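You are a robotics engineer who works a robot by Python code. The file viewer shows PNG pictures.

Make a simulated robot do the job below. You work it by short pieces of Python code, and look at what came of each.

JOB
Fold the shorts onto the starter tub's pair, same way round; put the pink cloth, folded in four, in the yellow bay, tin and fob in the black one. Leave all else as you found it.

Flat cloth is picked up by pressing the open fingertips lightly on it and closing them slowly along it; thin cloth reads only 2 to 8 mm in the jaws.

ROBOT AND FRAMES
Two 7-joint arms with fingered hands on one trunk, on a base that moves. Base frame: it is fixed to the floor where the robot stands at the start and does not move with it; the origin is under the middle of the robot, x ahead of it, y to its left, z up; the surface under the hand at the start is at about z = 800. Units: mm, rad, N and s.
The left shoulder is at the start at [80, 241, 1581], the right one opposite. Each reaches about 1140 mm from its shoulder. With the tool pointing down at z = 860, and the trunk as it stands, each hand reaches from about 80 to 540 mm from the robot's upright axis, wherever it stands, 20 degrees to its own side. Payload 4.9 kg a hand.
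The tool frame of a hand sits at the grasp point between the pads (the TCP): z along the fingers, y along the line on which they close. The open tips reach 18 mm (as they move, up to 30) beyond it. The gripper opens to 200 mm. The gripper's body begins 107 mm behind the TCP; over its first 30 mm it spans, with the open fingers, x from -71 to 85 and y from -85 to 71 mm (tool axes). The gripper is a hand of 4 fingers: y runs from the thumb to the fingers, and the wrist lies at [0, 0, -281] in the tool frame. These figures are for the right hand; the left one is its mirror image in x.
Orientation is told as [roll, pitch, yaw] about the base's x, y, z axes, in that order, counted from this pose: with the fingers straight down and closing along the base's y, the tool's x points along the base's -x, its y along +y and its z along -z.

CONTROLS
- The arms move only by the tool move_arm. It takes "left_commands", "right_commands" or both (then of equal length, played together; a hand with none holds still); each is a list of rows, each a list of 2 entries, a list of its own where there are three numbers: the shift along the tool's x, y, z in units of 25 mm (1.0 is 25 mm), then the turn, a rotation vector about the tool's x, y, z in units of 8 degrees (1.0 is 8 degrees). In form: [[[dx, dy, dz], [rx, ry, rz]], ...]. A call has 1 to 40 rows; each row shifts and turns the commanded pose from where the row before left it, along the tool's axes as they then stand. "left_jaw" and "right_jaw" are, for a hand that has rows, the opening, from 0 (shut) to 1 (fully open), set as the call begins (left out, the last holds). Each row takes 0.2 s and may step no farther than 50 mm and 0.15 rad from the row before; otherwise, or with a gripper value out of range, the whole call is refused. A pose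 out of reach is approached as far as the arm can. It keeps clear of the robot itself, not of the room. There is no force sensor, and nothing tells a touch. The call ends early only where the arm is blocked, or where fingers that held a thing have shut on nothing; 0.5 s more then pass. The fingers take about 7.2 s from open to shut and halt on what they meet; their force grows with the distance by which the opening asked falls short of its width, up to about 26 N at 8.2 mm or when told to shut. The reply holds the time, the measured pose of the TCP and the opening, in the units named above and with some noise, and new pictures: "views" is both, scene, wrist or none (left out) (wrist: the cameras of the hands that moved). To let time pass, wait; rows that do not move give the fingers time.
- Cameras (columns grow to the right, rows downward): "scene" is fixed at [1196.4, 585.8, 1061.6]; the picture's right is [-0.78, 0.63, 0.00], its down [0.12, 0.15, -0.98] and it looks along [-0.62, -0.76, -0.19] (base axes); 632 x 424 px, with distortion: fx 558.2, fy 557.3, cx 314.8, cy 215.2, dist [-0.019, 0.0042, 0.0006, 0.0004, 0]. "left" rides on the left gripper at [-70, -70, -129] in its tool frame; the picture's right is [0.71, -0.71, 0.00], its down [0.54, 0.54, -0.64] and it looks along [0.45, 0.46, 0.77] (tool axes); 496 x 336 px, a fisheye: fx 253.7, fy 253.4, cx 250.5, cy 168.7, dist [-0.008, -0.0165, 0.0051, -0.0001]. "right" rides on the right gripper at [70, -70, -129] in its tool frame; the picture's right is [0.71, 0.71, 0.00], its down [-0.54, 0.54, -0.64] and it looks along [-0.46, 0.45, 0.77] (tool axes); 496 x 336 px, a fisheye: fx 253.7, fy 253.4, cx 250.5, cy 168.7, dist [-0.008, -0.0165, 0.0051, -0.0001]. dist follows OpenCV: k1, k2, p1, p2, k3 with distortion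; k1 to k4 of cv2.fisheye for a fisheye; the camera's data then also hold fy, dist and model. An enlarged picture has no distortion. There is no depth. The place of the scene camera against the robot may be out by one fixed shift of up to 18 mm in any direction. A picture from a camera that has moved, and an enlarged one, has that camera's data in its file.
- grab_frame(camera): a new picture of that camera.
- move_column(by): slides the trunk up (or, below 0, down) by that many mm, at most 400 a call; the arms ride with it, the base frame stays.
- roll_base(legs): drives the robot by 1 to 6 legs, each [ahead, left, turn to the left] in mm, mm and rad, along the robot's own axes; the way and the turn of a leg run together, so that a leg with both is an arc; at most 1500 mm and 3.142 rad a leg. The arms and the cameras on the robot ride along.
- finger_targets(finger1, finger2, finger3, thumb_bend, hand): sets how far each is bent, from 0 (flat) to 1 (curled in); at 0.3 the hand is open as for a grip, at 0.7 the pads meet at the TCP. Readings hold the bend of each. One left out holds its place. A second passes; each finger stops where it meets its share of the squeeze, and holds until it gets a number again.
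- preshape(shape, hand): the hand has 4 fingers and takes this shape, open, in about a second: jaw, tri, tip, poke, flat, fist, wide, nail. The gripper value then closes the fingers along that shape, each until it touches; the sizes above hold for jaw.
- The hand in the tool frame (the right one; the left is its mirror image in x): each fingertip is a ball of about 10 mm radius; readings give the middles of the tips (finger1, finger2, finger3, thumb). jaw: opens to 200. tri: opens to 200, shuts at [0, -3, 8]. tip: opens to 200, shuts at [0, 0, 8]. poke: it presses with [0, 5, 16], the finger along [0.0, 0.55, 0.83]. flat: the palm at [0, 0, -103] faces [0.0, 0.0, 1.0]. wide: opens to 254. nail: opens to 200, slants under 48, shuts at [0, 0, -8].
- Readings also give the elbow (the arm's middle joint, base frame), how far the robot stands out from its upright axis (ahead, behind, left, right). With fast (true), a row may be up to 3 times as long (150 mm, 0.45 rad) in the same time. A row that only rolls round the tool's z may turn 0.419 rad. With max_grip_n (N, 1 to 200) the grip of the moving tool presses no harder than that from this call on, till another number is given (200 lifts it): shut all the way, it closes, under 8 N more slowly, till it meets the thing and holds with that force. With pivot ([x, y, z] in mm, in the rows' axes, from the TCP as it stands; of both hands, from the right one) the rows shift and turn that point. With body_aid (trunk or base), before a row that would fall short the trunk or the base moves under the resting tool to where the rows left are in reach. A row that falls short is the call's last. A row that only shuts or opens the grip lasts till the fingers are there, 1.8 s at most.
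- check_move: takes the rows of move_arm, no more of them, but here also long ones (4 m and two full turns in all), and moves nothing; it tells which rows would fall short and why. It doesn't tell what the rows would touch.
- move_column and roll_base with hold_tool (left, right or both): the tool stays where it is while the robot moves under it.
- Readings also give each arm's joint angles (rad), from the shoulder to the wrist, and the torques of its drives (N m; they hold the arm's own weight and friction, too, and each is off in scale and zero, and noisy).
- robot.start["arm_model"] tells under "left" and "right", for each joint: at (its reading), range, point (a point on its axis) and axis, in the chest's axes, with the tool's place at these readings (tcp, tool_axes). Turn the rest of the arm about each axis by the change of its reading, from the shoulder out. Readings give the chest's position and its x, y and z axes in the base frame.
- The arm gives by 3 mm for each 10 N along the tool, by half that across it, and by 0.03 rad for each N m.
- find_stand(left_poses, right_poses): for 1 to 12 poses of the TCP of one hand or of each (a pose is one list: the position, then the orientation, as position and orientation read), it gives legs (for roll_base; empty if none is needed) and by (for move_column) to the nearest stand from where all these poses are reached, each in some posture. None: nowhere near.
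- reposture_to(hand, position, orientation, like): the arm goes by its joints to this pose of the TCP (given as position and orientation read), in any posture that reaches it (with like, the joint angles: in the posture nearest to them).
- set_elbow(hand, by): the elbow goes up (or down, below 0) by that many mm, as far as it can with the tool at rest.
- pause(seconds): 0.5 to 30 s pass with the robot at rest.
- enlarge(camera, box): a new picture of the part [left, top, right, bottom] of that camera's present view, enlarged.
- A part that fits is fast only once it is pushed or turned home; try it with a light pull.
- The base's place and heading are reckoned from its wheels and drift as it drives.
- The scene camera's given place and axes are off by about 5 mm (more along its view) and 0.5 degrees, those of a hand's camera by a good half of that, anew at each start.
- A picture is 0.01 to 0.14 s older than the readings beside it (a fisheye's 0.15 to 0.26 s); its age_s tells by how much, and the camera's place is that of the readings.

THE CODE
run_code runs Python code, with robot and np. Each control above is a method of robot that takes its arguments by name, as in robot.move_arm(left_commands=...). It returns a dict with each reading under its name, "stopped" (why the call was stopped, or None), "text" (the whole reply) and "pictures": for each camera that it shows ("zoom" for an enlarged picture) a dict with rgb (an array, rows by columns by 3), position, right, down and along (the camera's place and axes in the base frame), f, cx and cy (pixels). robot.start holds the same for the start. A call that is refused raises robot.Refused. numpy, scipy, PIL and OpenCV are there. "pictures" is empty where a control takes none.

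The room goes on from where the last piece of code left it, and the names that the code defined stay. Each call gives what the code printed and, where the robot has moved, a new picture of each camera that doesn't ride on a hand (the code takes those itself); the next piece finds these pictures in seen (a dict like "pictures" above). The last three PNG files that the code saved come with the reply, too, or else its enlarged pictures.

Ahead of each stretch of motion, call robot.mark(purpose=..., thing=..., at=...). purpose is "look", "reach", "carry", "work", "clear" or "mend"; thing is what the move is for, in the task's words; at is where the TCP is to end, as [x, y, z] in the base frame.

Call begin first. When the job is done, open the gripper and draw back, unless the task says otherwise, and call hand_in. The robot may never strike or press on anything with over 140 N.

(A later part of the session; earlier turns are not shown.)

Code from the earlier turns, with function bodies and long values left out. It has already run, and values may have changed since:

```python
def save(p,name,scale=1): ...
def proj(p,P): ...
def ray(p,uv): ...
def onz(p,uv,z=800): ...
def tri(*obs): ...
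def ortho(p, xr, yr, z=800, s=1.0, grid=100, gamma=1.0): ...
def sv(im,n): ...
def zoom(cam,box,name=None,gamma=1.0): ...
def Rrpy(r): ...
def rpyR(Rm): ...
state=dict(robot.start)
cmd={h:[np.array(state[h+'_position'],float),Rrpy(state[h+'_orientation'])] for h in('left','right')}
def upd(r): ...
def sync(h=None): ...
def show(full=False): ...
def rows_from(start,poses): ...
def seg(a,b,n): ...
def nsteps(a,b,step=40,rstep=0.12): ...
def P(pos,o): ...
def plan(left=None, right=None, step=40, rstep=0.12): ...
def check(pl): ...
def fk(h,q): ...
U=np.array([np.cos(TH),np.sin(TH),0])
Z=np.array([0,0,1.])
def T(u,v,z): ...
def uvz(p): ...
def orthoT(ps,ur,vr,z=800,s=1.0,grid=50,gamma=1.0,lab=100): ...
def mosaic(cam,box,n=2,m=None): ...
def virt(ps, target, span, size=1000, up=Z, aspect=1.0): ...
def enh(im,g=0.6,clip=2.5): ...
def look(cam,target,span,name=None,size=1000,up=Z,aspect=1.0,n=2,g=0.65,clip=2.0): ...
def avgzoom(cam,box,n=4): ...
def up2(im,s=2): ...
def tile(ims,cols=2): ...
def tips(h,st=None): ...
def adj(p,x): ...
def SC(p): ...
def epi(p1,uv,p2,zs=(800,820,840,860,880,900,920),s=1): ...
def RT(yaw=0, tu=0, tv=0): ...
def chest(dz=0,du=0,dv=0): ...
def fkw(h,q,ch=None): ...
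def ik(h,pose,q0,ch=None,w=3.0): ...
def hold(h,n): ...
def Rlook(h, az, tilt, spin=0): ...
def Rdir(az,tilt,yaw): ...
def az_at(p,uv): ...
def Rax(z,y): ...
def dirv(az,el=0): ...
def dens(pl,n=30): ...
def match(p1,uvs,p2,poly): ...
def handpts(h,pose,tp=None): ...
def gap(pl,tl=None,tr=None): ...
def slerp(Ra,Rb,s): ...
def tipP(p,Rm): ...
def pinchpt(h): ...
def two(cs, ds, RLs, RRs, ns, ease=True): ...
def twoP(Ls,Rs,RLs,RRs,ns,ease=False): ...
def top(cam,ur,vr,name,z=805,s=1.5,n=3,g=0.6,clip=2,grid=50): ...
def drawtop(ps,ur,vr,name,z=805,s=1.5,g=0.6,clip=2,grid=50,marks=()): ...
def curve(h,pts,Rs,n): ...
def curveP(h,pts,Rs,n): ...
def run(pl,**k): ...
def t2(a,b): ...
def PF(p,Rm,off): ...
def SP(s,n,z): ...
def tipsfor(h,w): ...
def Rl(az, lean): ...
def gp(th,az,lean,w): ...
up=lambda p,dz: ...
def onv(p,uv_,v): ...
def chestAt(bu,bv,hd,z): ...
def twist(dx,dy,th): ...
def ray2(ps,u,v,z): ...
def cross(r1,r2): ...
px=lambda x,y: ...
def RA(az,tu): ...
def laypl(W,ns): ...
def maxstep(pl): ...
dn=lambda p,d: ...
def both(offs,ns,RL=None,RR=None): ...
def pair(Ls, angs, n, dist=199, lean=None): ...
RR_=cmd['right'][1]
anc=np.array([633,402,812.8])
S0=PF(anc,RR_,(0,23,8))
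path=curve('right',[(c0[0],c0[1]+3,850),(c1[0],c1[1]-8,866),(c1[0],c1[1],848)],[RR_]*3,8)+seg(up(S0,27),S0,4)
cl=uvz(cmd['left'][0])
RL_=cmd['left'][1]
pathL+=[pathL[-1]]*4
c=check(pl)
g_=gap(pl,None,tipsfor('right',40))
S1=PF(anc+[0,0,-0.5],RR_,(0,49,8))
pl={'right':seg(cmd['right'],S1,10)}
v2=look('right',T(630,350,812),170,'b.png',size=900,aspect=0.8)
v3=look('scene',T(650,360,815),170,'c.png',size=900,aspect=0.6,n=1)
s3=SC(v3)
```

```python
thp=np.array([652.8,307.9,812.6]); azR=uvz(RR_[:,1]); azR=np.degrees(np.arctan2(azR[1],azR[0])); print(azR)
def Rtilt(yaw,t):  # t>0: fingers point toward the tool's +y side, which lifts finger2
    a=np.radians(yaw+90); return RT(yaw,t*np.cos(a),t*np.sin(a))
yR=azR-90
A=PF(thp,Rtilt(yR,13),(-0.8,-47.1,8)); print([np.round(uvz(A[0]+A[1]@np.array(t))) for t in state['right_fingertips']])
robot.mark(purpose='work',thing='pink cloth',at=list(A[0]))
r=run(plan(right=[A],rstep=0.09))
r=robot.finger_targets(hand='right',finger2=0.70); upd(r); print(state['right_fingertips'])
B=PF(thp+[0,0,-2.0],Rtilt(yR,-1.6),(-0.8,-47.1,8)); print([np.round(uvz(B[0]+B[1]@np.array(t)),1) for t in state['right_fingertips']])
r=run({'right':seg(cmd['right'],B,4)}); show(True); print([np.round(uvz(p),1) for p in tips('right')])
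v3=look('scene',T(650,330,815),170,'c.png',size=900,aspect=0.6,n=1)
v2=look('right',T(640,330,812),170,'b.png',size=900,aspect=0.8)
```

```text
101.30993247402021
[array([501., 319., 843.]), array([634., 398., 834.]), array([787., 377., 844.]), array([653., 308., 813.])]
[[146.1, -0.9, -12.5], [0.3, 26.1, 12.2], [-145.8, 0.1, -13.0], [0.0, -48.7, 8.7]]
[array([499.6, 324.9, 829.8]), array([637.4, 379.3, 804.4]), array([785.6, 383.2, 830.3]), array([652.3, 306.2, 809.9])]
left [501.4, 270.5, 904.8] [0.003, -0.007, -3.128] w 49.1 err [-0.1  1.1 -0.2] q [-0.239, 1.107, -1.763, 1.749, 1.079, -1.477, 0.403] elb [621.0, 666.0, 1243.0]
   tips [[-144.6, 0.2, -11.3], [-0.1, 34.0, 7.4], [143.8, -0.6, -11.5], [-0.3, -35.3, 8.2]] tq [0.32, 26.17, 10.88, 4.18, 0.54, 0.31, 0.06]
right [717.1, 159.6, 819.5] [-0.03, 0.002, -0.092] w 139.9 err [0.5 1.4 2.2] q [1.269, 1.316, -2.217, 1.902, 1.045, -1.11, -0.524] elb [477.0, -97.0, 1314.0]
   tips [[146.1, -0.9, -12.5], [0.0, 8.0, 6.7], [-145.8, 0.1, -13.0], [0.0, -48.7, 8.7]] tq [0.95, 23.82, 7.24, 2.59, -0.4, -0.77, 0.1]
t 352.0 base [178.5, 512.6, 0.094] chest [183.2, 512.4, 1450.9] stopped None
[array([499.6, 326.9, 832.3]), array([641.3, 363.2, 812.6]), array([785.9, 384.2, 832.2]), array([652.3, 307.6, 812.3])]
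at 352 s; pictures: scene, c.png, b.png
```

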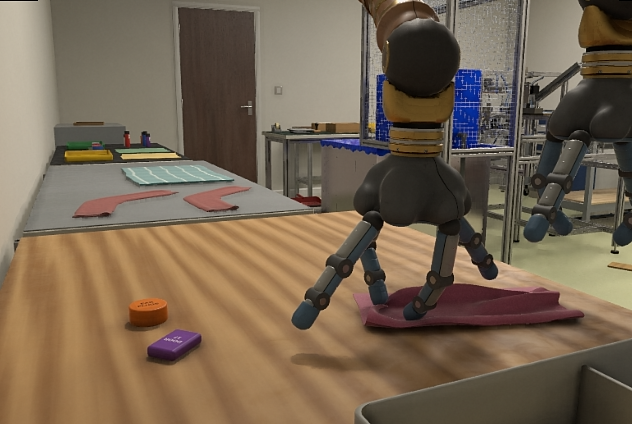

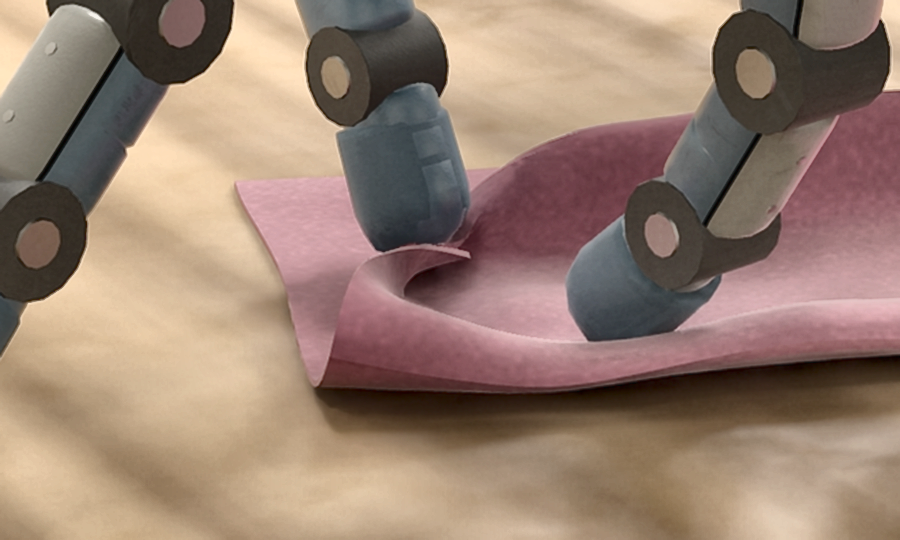

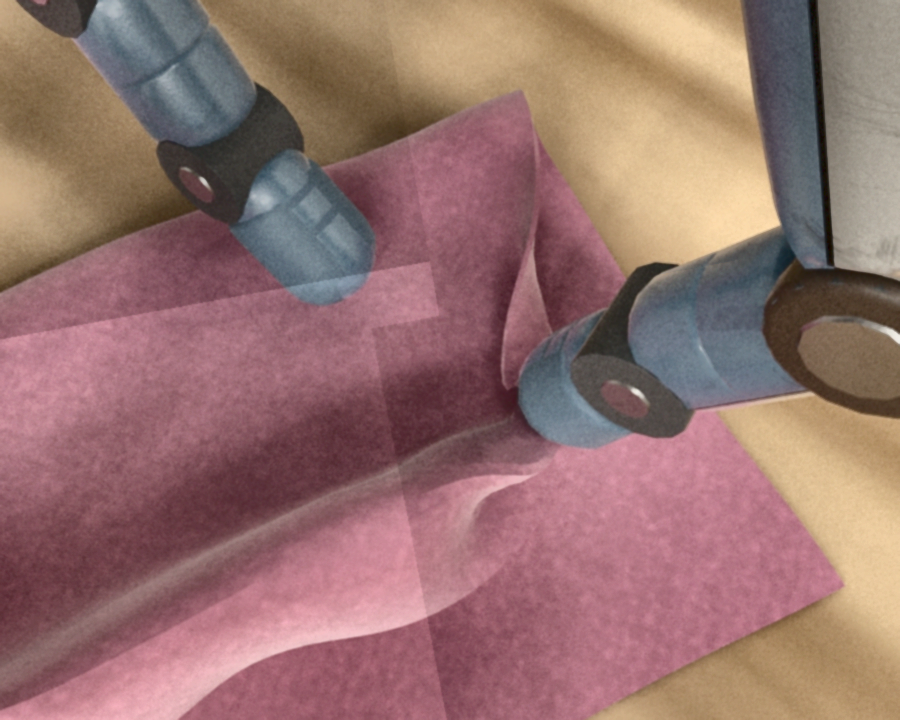

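```python
r=robot.finger_targets(hand='right',thumb_bend=0.37); upd(r); print(state['right_fingertips'])
B2=(cmd['right'][0]-Z*0.8,cmd['right'][1])
r=run({'right':seg(cmd['right'],B2,3)}); show(True); print([np.round(uvz(p),1) for p in tips('right')])
v3=look('scene',T(650,330,815),190,'c.png',size=900,aspect=0.6,n=1)
psR=top('right',(400,720),(220,460),'a.png',z=804,s=2.8)
```

```text
[[146.1, -0.9, -12.5], [1.1, 6.8, 7.2], [-145.8, 0.1, -13.0], [0.0, -93.2, 8.0]]
left [501.2, 270.1, 904.9] [0.003, -0.007, -3.128] w 49.1 err [-0.3  0.7 -0.1] q [-0.239, 1.107, -1.763, 1.751, 1.079, -1.477, 0.403] elb [621.0, 666.0, 1243.0]
   tips [[-144.6, 0.2, -11.3], [-0.1, 34.0, 7.4], [143.8, -0.6, -11.5], [-0.3, -35.3, 8.2]] tq [1.05, 26.29, 11.63, 4.18, 0.31, 0.32, 0.03]
right [716.9, 159.0, 819.1] [-0.028, 0.002, -0.092] w 159.4 err [0.3 0.8 2.6] q [1.269, 1.316, -2.217, 1.902, 1.045, -1.108, -0.524] elb [477.0, -97.0, 1314.0]
   tips [[146.1, -0.9, -12.5], [1.1, 6.8, 7.2], [-145.8, 0.1, -13.0], [0.0, -93.2, 8.0]] tq [0.05, 24.56, 8.3, 3.98, -0.5, -0.73, 0.09]
t 353.6 base [178.5, 512.5, 0.094] chest [183.0, 511.8, 1450.8] stopped None
[array([499.6, 326.2, 831.9]), array([640.5, 361.2, 811.7]), array([785.8, 383.5, 831.8]), array([660.9, 263.3, 813.7])]
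at 354 s; pictures: scene, c.png, a.png
```

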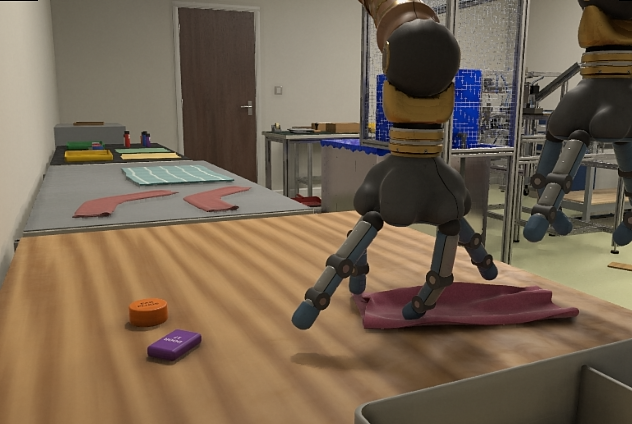

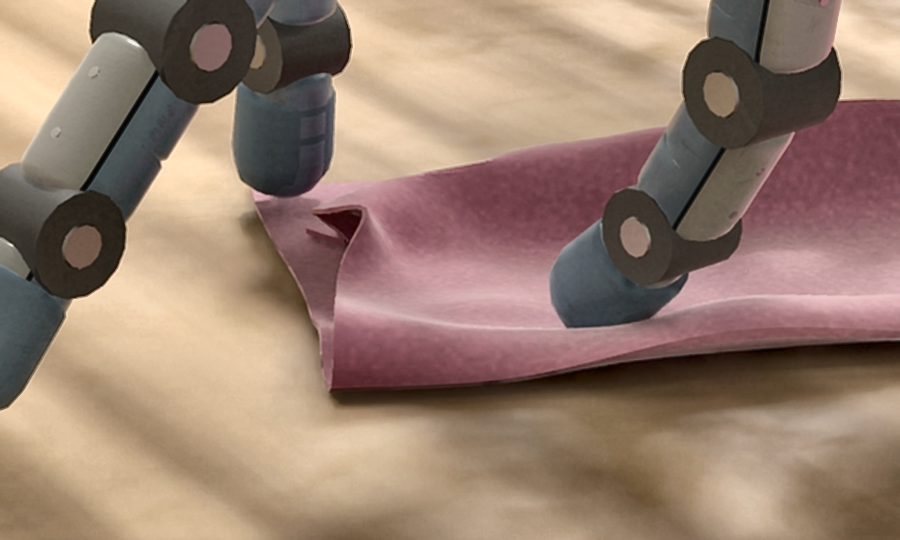

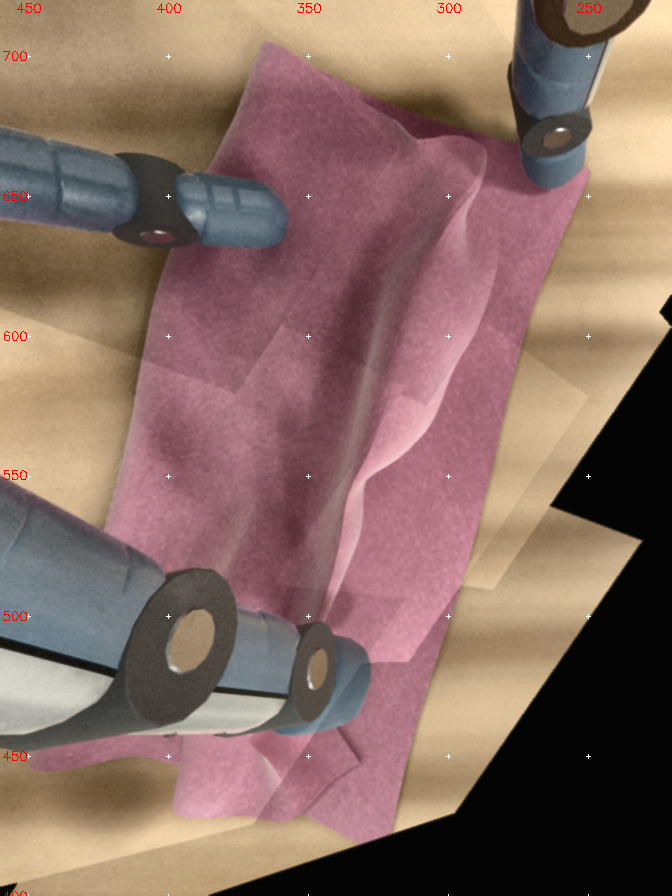

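```python
cr=uvz(cmd['right'][0])
pathR=curve('right',[(cr[0]+2,cr[1]-2,868),(660,270,930),(660,140,985)],[RT(yR,0,0),RT(25,0,0),RT(52,0,0)],12)
ancL=np.array([548,386,812.]); RLm=RT(-195,0,0); AM_=PF(ancL,RLm,(0,-18,8)); am=uvz(AM_[0])
pathL=[tuple(cmd['left'])]*3+curve('left',[(450,388,910),(am[0],am[1],895)],[RT(-175,0,0),RLm],9)
pl={'left':pathL,'right':pathR}; c=check(pl); g_=gap(pl); print(c[:20],g_,maxstep(pl))
if c.startswith('every') and min(g_)>10:
    robot.mark(purpose='reach',thing='pink cloth',at=list(pathL[-1][0]))
    r=run(pl,lj=0.08,rj=0.35); show(True)
    psL=top('left',(380,730),(220,470),'a.png',z=806,s=2.6); psR=top('right',(380,730),(220,470),'b.png',z=806,s=2.6)
    v3=look('scene',T(550,350,815),380,'c.png',size=1000,aspect=0.4)
```

```text
every row is in reac [53, 58, 66, 59, 52, 52, 60, 71, 83, 95, 104, 111] (np.float64(36.7), 0.118)
left [625.5, 201.1, 894.2] [0.003, -0.005, 2.592] w 16.6 err [ 0.2  0.9 -0.8] q [-0.382, 1.197, -1.712, 1.312, 1.239, -1.346, -0.461] elb [620.0, 607.0, 1282.0]
   tips [[-142.6, -0.2, -11.0], [0.4, 17.8, 7.6], [146.2, 0.2, -12.4], [0.1, -18.0, 7.6]] tq [0.21, 33.65, 10.76, 3.18, 0.3, 0.36, 0.04]
right [673.3, -51.6, 986.0] [0.0, 0.002, 0.618] w 69.9 err [0.6 0.4 1. ] q [1.616, 1.721, -2.126, 1.984, 1.477, -1.004, -1.737] elb [339.0, -160.0, 1496.0]
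   tips [[144.2, 0.4, -11.1], [0.0, 44.3, 7.2], [-145.8, 0.1, -13.0], [0.3, -45.0, 7.9]] tq [-1.38, 28.61, 10.63, 0.28, -0.33, -0.08, 0.08]
t 356.6 base [178.5, 512.5, 0.094] chest [183.4, 510.2, 1450.4] stopped None
at 357 s; pictures: scene, a.png, b.png, c.png
```

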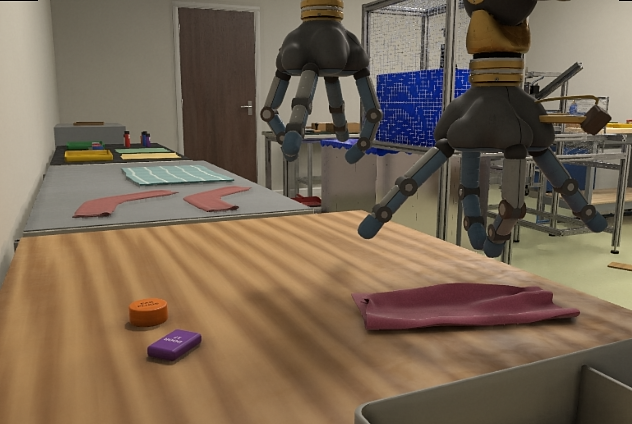

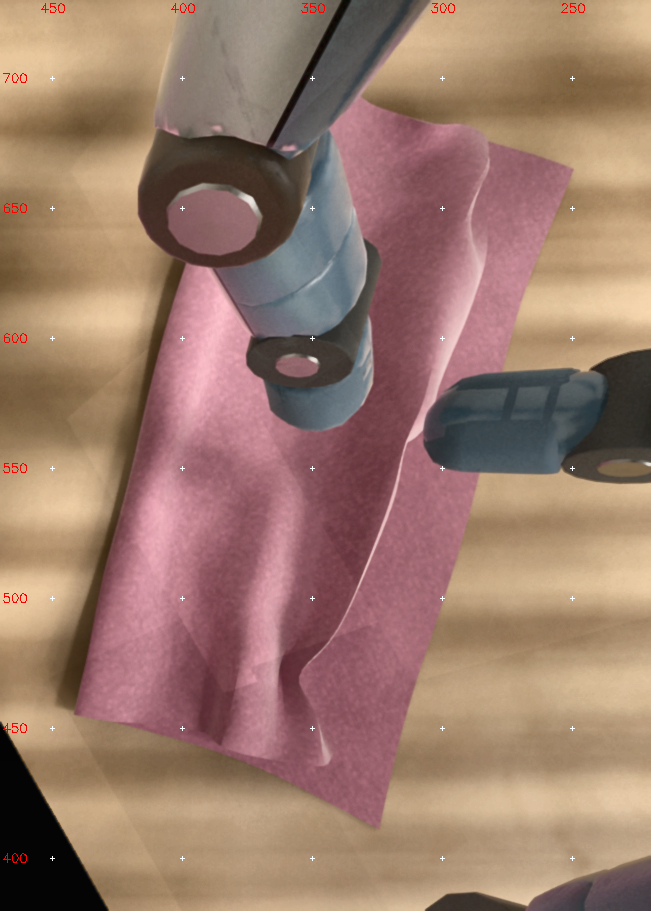

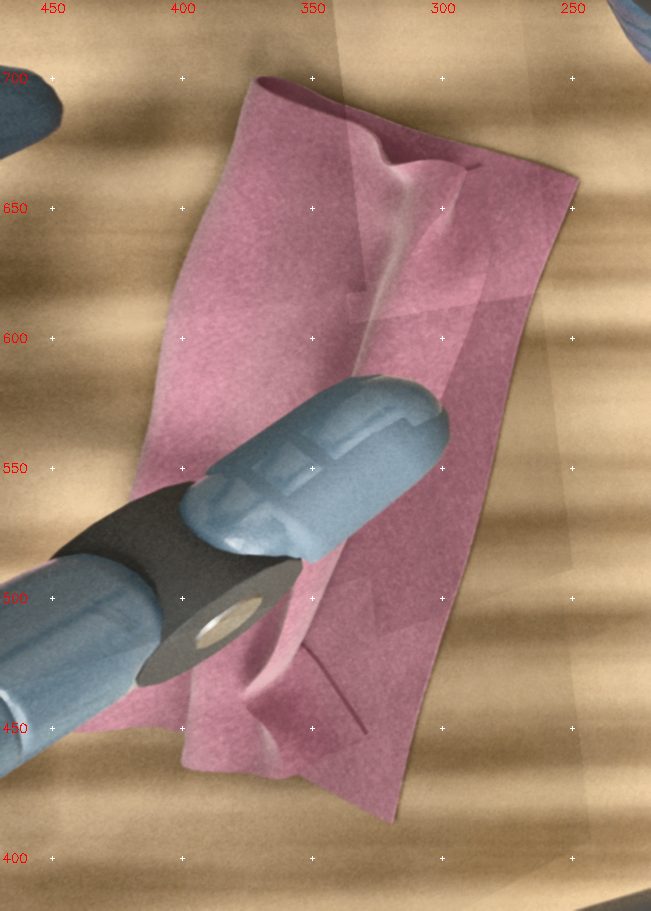

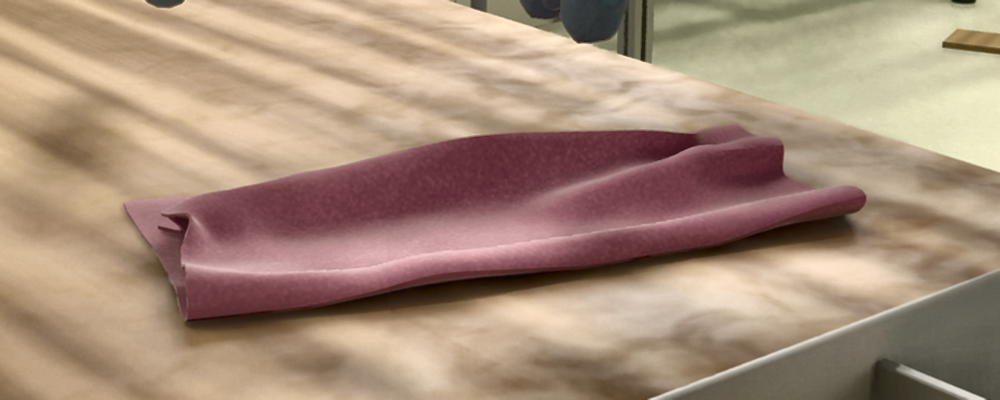

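```python
RLm=Rtilt(-195,0.8)   # finger2 (the stroker) a little higher than the thumb
A=PF((545,388,809.8),RLm,(0.1,-18,7.6)); print([np.round(uvz(A[0]+A[1]@np.array(t)),1) for t in state['left_fingertips']])
robot.mark(purpose='work',thing='pink cloth',at=list(A[0]))
r=run(plan(left=[up(A,20),A],step=[22,8])); print(np.round(tips('left')[1][2],1),np.round(tips('left')[3][2],1))
r=robot.finger_targets(hand='left',finger2=0.38); upd(r); show(True); print([np.round(uvz(p),1) for p in tips('left')])
psL=top('left',(380,730),(220,470),'a.png',z=806,s=2.6); psR=top('right',(380,730),(220,470),'b.png',z=806,s=2.6)
v3=look('scene',T(550,350,815),380,'c.png',size=1000,aspect=0.4)
```

```text
[array([402.6, 408. , 828.6]), array([536. , 353.3, 810.3]), array([681.5, 332.9, 830.1]), array([545. , 388. , 809.8])]
812.3 811.1
left [622.7, 203.6, 819.2] [0.019, -0.004, 2.592] w 132.9 err [-0.3  0.5  1.5] q [-0.414, 1.11, -1.745, 1.192, 1.197, -1.239, -0.513] elb [599.0, 600.0, 1245.0]
   tips [[-146.1, -0.1, -13.1], [0.1, 30.2, 8.7], [146.2, 0.2, -12.4], [-0.4, -14.5, 7.0]] tq [0.5, 29.12, 9.67, 3.42, 0.64, 0.85, -0.02]
right [672.8, -51.7, 985.8] [0.0, 0.002, 0.614] w 69.9 err [0.1 0.3 0.8] q [1.616, 1.721, -2.126, 1.984, 1.478, -1.004, -1.735] elb [339.0, -160.0, 1495.0]
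   tips [[144.2, 0.4, -11.1], [0.0, 44.3, 7.2], [-145.8, 0.1, -13.0], [0.3, -45.0, 7.9]] tq [-0.27, 28.52, 11.05, 0.8, -0.11, -0.1, 0.07]
t 359.5 base [178.5, 512.6, 0.094] chest [182.8, 510.3, 1449.6] stopped None
[array([399. , 409.5, 832.9]), array([532. , 341.8, 811.1]), array([681.1, 333.1, 831. ]), array([543.2, 385.1, 811.9])]
at 360 s; pictures: scene, a.png, b.png, c.png
```

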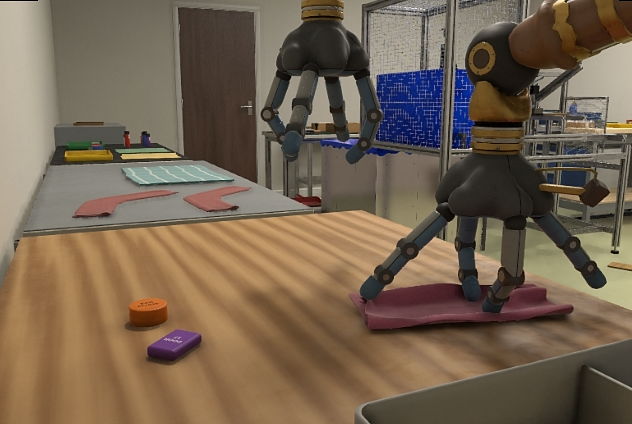

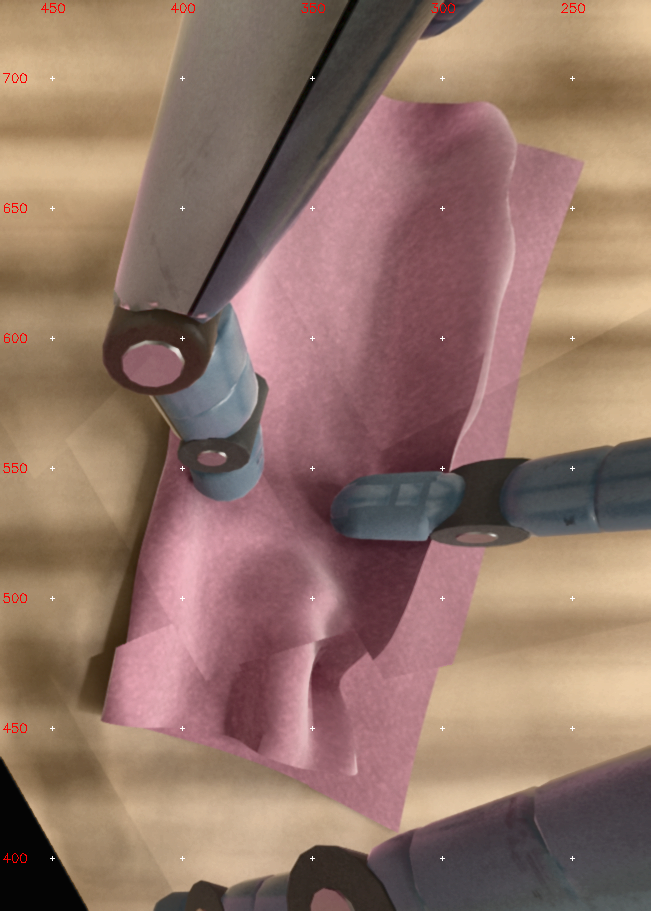

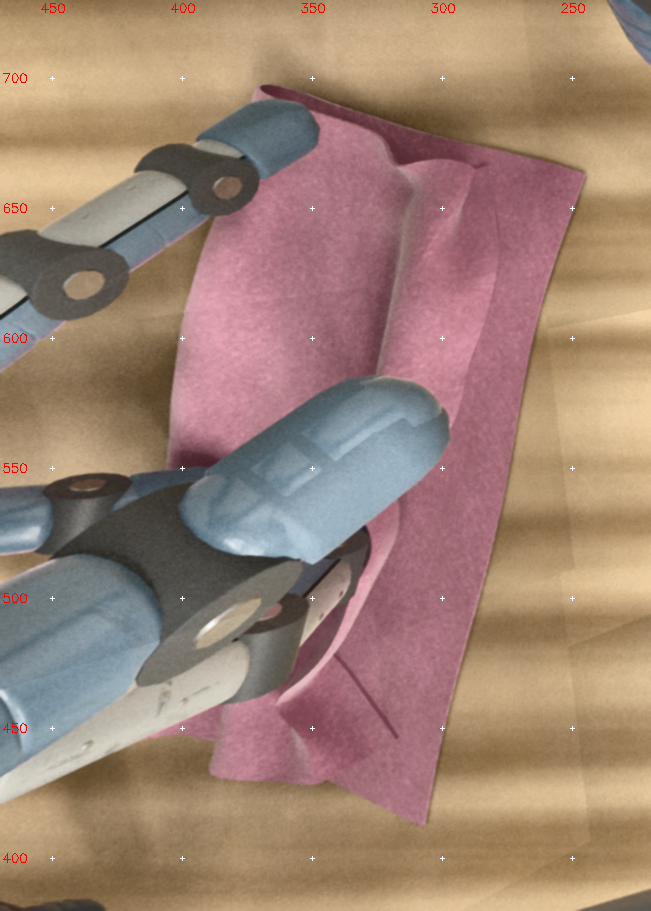

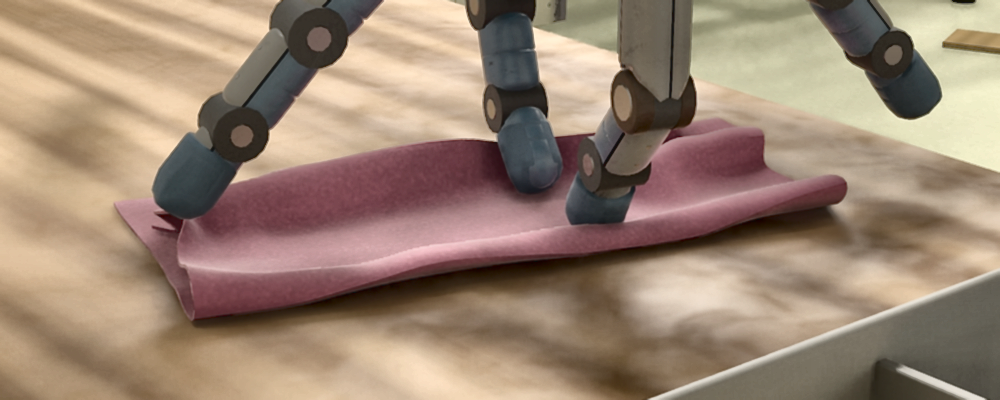

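```python
A=PF((543.2,385.1,809.8),Rtilt(-195,3.6),(-0.4,-14.5,7.0))
r=run({'left':seg(cmd['left'],A,1)}); print([np.round(uvz(p),1) for p in tips('left')])
r=robot.finger_targets(hand='left',finger2=0.39); upd(r); show(True); print([np.round(uvz(p),1) for p in tips('left')])
psL=top('left',(380,730),(220,470),'a.png',z=806,s=2.6); psR=top('right',(380,730),(220,470),'b.png',z=806,s=2.6)
v3=look('scene',T(550,350,815),380,'c.png',size=1000,aspect=0.4)
```

```text
[array([399.4, 410.5, 832.7]), array([528.5, 328.9, 813.2]), array([681.7, 334.7, 832.6]), array([544.9, 385.1, 812.9])]
left [622.4, 203.6, 819.5] [0.066, 0.0, 2.594] w 132.9 err [-0.5 -0.3  1.8] q [-0.379, 1.098, -1.738, 1.218, 1.196, -1.21, -0.527] elb [602.0, 614.0, 1240.0]
   tips [[-146.1, -0.1, -13.1], [-0.4, 74.4, 11.5], [146.2, 0.2, -12.4], [1.0, -14.5, 6.0]] tq [0.38, 30.03, 8.6, 2.52, 0.46, 0.42, 0.07]
right [672.6, -51.9, 985.8] [0.0, 0.002, 0.614] w 69.9 err [-0.1  0.1  0.8] q [1.616, 1.721, -2.126, 1.984, 1.478, -1.004, -1.735] elb [339.0, -160.0, 1495.0]
   tips [[144.2, 0.4, -11.1], [0.0, 44.3, 7.2], [-145.8, 0.1, -13.0], [0.3, -45.0, 7.9]] tq [0.28, 28.3, 10.56, 0.21, -0.12, -0.16, 0.1]
t 362.0 base [178.5, 512.5, 0.094] chest [182.7, 510.1, 1449.6] stopped None
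[array([398.7, 409.7, 832.6]), array([519.8, 298.7, 812.9]), array([681. , 333.9, 831.9]), array([544.2, 384.4, 812.6])]
at 362 s; pictures: scene, a.png, b.png, c.png
```

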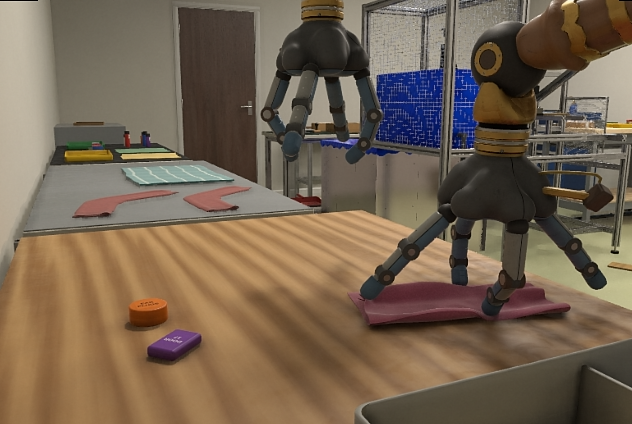

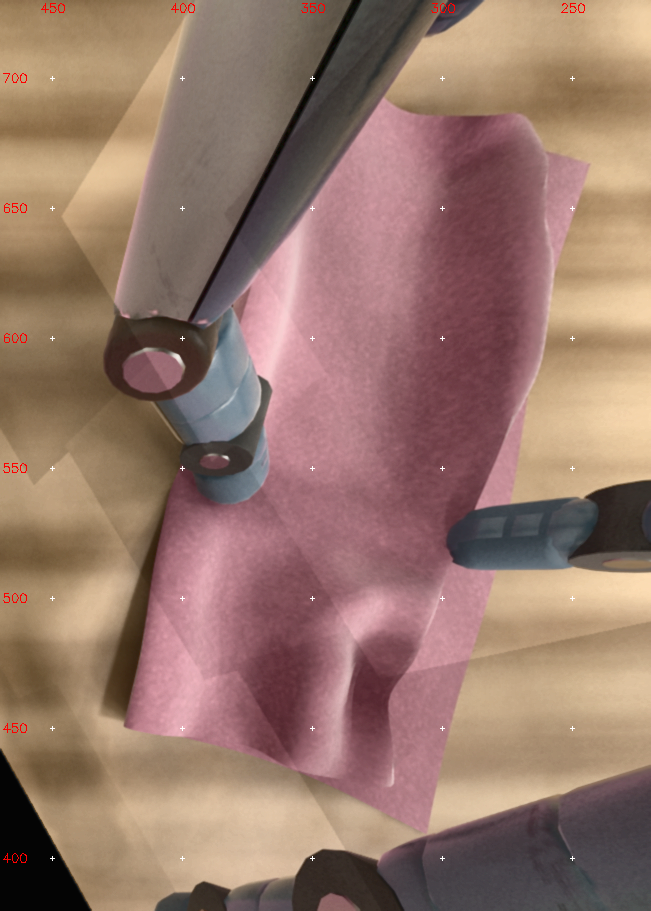

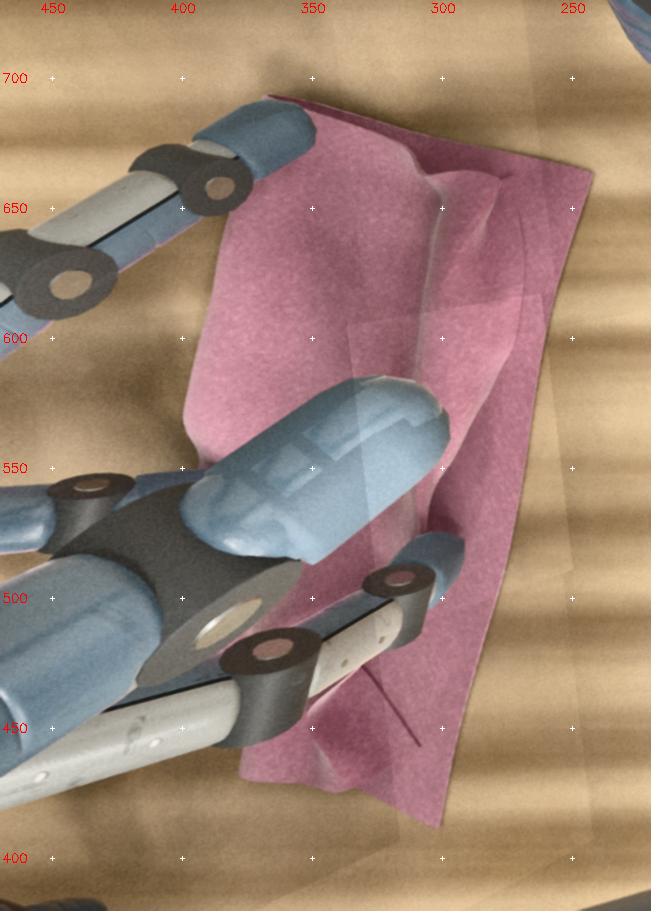

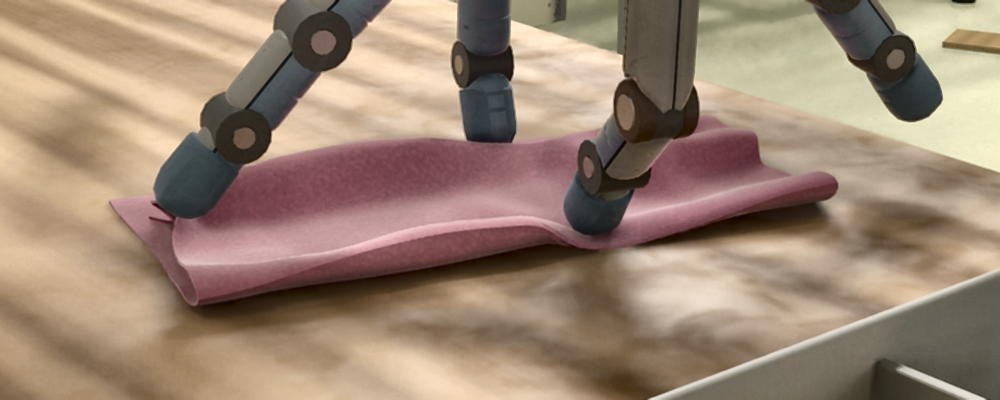

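```python
cl=uvz(cmd['left'][0]); Rq=RT(-103,0,0)
pathL=curve('left',[(cl[0]+2,cl[1]-2,858),(550,355,892),(558,345,900)],[RT(-188,0,0),RT(-146,0,0),Rq],18)
pl={'left':pathL}; c=check(pl); g_=gap(pl); print(c[:20],g_,maxstep(pl))
if c.startswith('every') and min(g_)>10:
    robot.mark(purpose='reach',thing='pink cloth',at=list(pathL[-1][0]))
    r=run(pl,lj=0.35); show(True)
    psL=top('left',(380,730),(210,460),'a.png',z=805,s=2.6); psR=top('right',(380,730),(210,460),'b.png',z=805,s=2.6)
    vt=look('left',T(720,720,840),420,'c.png',size=1000,aspect=0.7)
```

```text
every row is in reac [134, 131, 128, 124, 121, 117, 114, 111, 107, 104, 101, 98, 95, 93, 91, 89, 88, 86] (np.float64(7.0), 0.125)
left [631.8, 173.8, 899.2] [-0.007, 0.0, -2.081] w 71.0 err [-0.9  0.4 -0.8] q [-0.45, 1.108, -1.531, 1.208, 1.126, -1.445, 1.07] elb [596.0, 585.0, 1252.0]
   tips [[-146.1, -0.1, -13.1], [0.0, 44.6, 8.1], [146.2, 0.2, -12.4], [0.4, -43.6, 8.8]] tq [1.19, 34.16, 9.97, 4.69, 0.41, 0.36, -0.01]
right [672.7, -51.6, 985.2] [0.0, 0.002, 0.614] w 69.9 err [0.  0.4 0.2] q [1.616, 1.719, -2.128, 1.986, 1.475, -1.004, -1.731] elb [339.0, -160.0, 1495.0]
   tips [[144.2, 0.4, -11.1], [0.0, 44.3, 7.2], [-145.8, 0.1, -13.0], [0.3, -45.0, 7.9]] tq [-0.1, 27.68, 10.99, -0.38, 0.0, -0.12, -0.01]
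t 366.2 base [178.5, 512.5, 0.094] chest [183.1, 509.6, 1450.1] stopped None
at 366 s; pictures: scene, a.png, b.png, c.png
```

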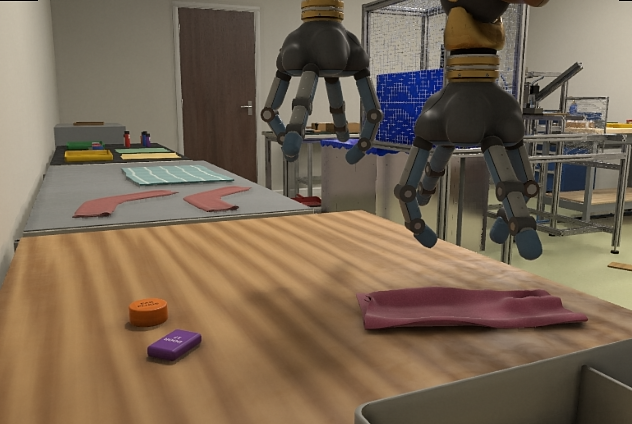

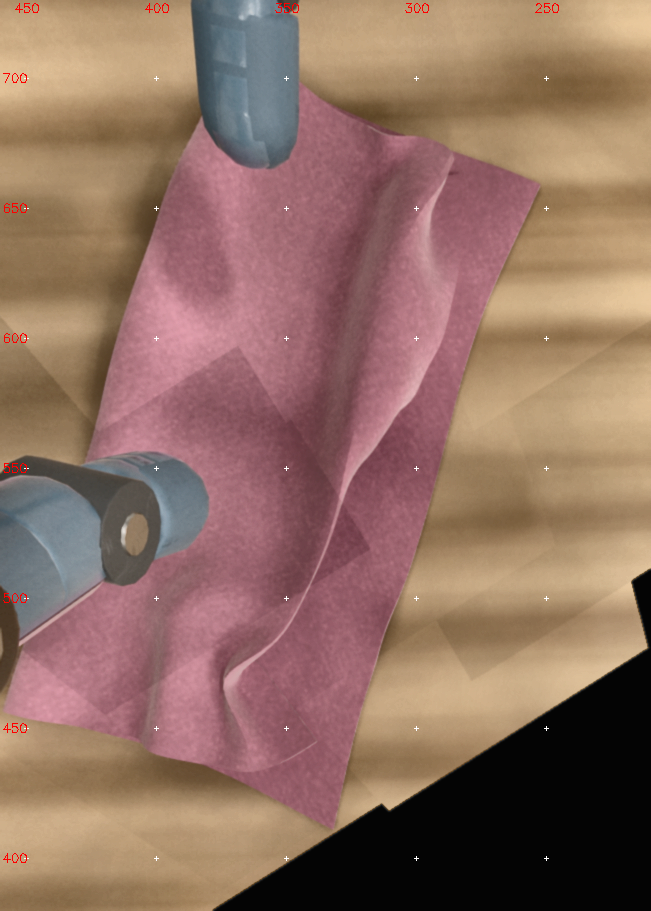

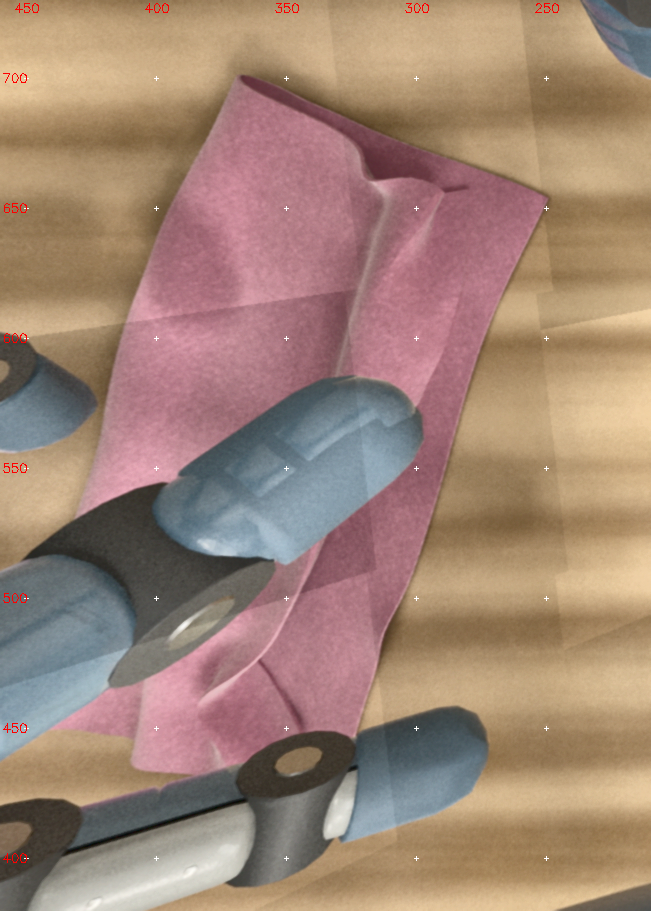

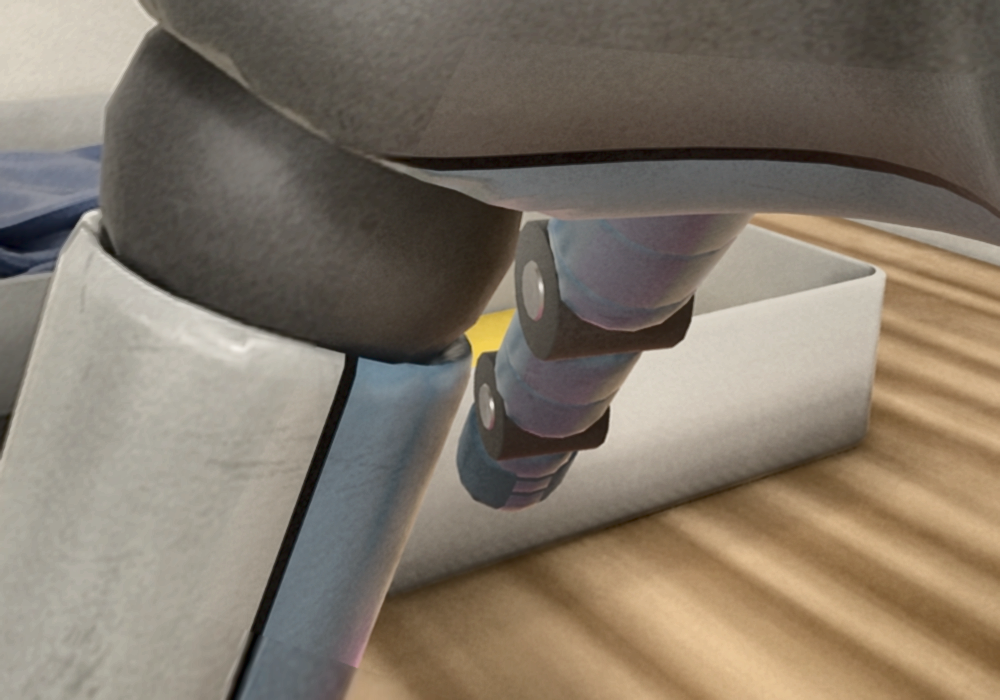

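```python
b_=uvz(onz(vt,(862,446),801)); print('tub corner foot',np.round(b_),[np.round(uvz(onz(vt,(882,272),z))) for z in (870,881,890)])
Rq=RT(-109,0,0); G=P(T(560,360,818.0),Rq)
robot.mark(purpose='reach',thing='pink cloth',at=list(G[0]))
r=run(plan(left=[up(G,22),G],step=[22,8])); show(); print([np.round(uvz(p),1) for p in tips('left')])
v3=look('scene',T(560,350,825),380,'c.png',size=1000,aspect=0.45)
```

```text
tub corner foot [847. 634. 801.] [array([866., 652., 870.]), array([839., 627., 881.]), array([817., 607., 890.])]
left [637.9, 187.6, 819.9] [-0.002, -0.004, -2.189] w 71.5 err [-1.   0.4  1.9] q [-0.466, 1.031, -1.571, 1.086, 1.086, -1.323, 0.897] elb [577.0, 585.0, 1221.0]
right [672.4, -51.6, 985.5] [0.0, 0.002, 0.614] w 69.9 err [-0.3  0.4  0.5] q [1.616, 1.719, -2.128, 1.984, 1.475, -1.004, -1.731] elb [339.0, -160.0, 1495.0]
t 367.7 base [178.5, 512.5, 0.094] chest [182.5, 509.8, 1450.8] stopped None
[array([511.3, 222. , 833.6]), array([601.1, 345.5, 811.7]), array([606.9, 498.3, 831.7]), array([517.9, 374.6, 811.2])]
at 368 s; pictures: scene, c.png
```

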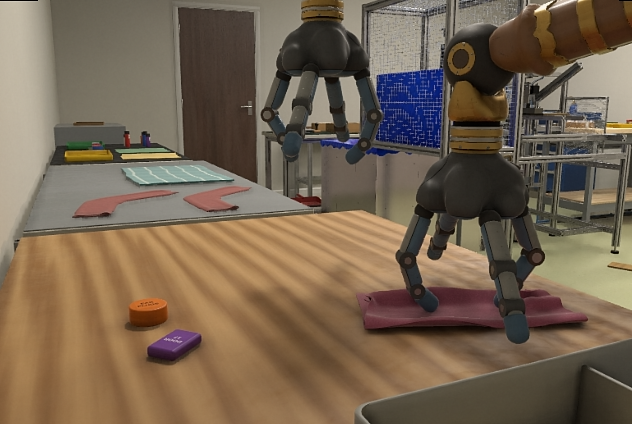

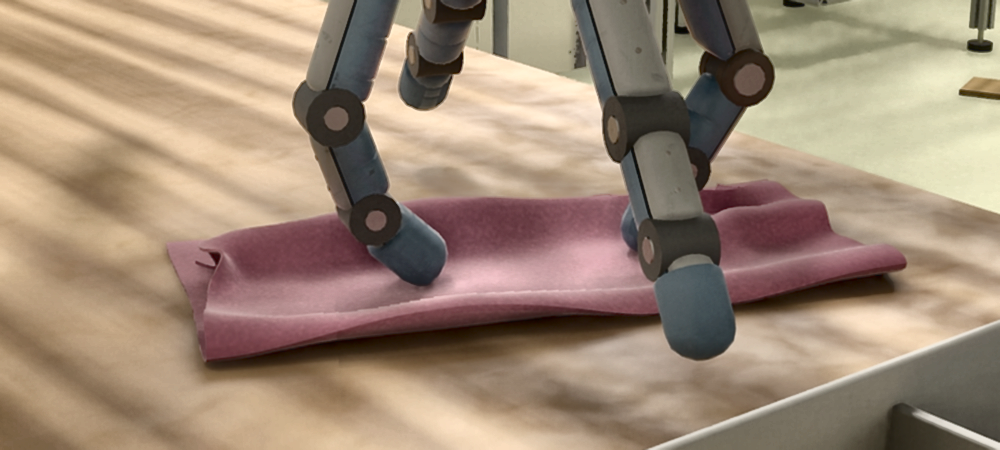

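```python
robot.mark(purpose='work',thing='pink cloth',at=list(G[0]))
pl={'left':[G]*10+seg(G,up(G,2),2)+[up(G,2)]*2}
r=run(pl,lj=0); show(True)
v3=look('scene',T(560,350,825),300,'c.png',size=1000,aspect=0.5)
v1=look('left',T(560,350,820),260,'a.png',size=900,up=U)
v2=look('right',T(560,350,820),300,'b.png',size=900,aspect=0.7)
```

```text
left [638.2, 187.6, 819.2] [-0.003, -0.002, -2.189] w 6.2 err [-0.7  0.4 -0.8] q [-0.468, 1.031, -1.571, 1.082, 1.086, -1.325, 0.895] elb [577.0, 585.0, 1221.0]
   tips [[-116.3, 0.2, 7.0], [0.1, 10.3, 7.1], [115.9, 0.2, 6.5], [0.6, -9.3, 6.4]] tq [0.37, 33.1, 9.39, 3.61, 0.5, 0.29, -0.01]
right [672.7, -51.5, 985.3] [0.0, 0.002, 0.614] w 69.9 err [0.  0.5 0.3] q [1.616, 1.719, -2.128, 1.986, 1.475, -1.004, -1.731] elb [339.0, -160.0, 1495.0]
   tips [[144.2, 0.4, -11.1], [0.0, 44.3, 7.2], [-145.8, 0.1, -13.0], [0.3, -45.0, 7.9]] tq [-0.38, 28.17, 10.51, -0.35, -0.04, 0.05, 0.06]
t 373.9 base [178.5, 512.5, 0.094] chest [182.9, 509.8, 1450.5] stopped None
at 374 s; pictures: scene, c.png, a.png, b.png
```

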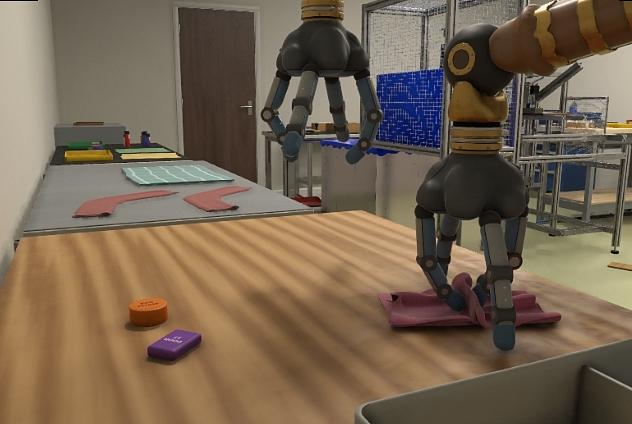

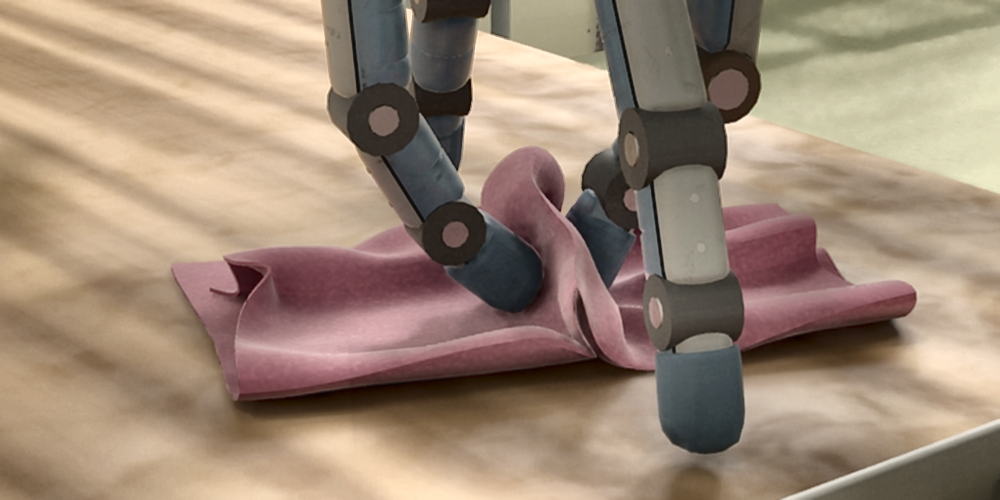

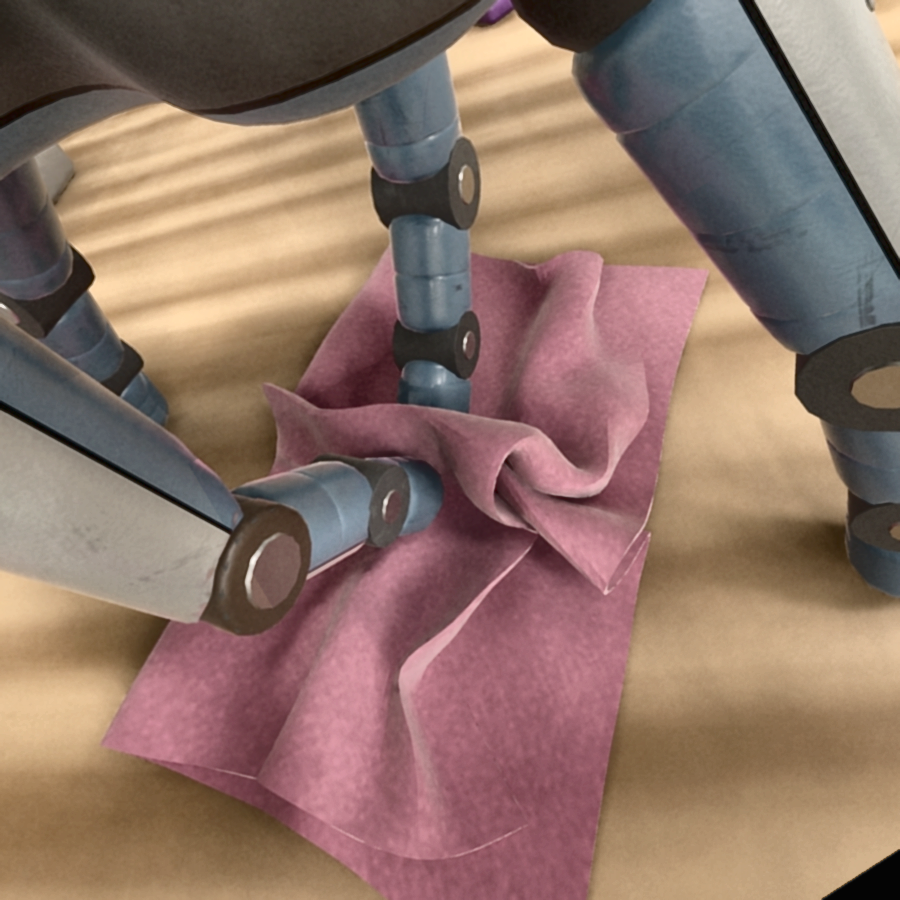

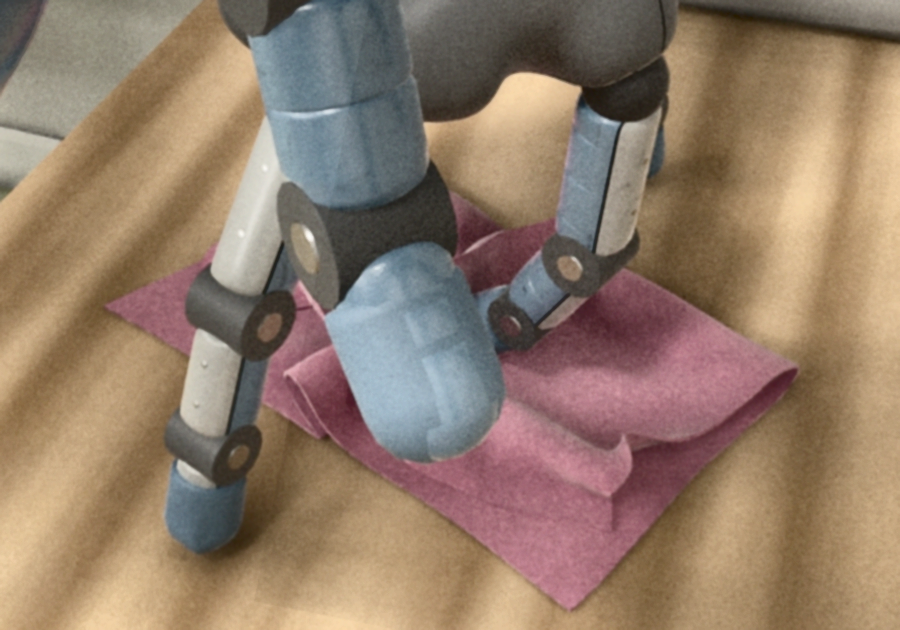

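```python
pl={'left':curve('left',[(560,361,850),(562,368,905),(570,385,960)],[Rq,Rq,RT(-113,0,0)],9)}
robot.mark(purpose='work',thing='pink cloth',at=list(pl['left'][-1][0]))
r=run(pl); show(True)
v3=look('scene',T(570,385,900),300,'c.png',size=900,aspect=0.8)
v1=look('left',T(570,385,900),260,'a.png',size=800,up=U)
v2=look('right',T(570,385,900),300,'b.png',size=900,aspect=0.8)
```

```text
left [654.5, 209.2, 959.5] [0.0, -0.005, -2.262] w 6.2 err [-1.   0.8 -0.5] q [-0.33, 1.169, -1.531, 1.37, 1.169, -1.52, 0.911] elb [626.0, 627.0, 1277.0]
   tips [[-116.3, 0.2, 7.0], [0.1, 10.3, 7.1], [115.9, 0.2, 6.5], [0.6, -9.3, 6.4]] tq [0.26, 33.14, 12.17, 3.19, 0.48, 0.15, 0.07]
right [672.8, -51.4, 985.2] [0.0, 0.002, 0.614] w 69.9 err [0.1 0.6 0.2] q [1.616, 1.719, -2.128, 1.986, 1.477, -1.004, -1.733] elb [339.0, -160.0, 1495.0]
   tips [[144.2, 0.4, -11.1], [0.0, 44.3, 7.2], [-145.8, 0.1, -13.0], [0.3, -45.0, 7.9]] tq [0.49, 28.12, 11.59, 1.06, -0.1, -0.04, 0.09]
t 376.6 base [178.5, 512.6, 0.094] chest [183.3, 510.2, 1449.9] stopped None
at 381 s; pictures: scene, c.png, a.png, b.png
```

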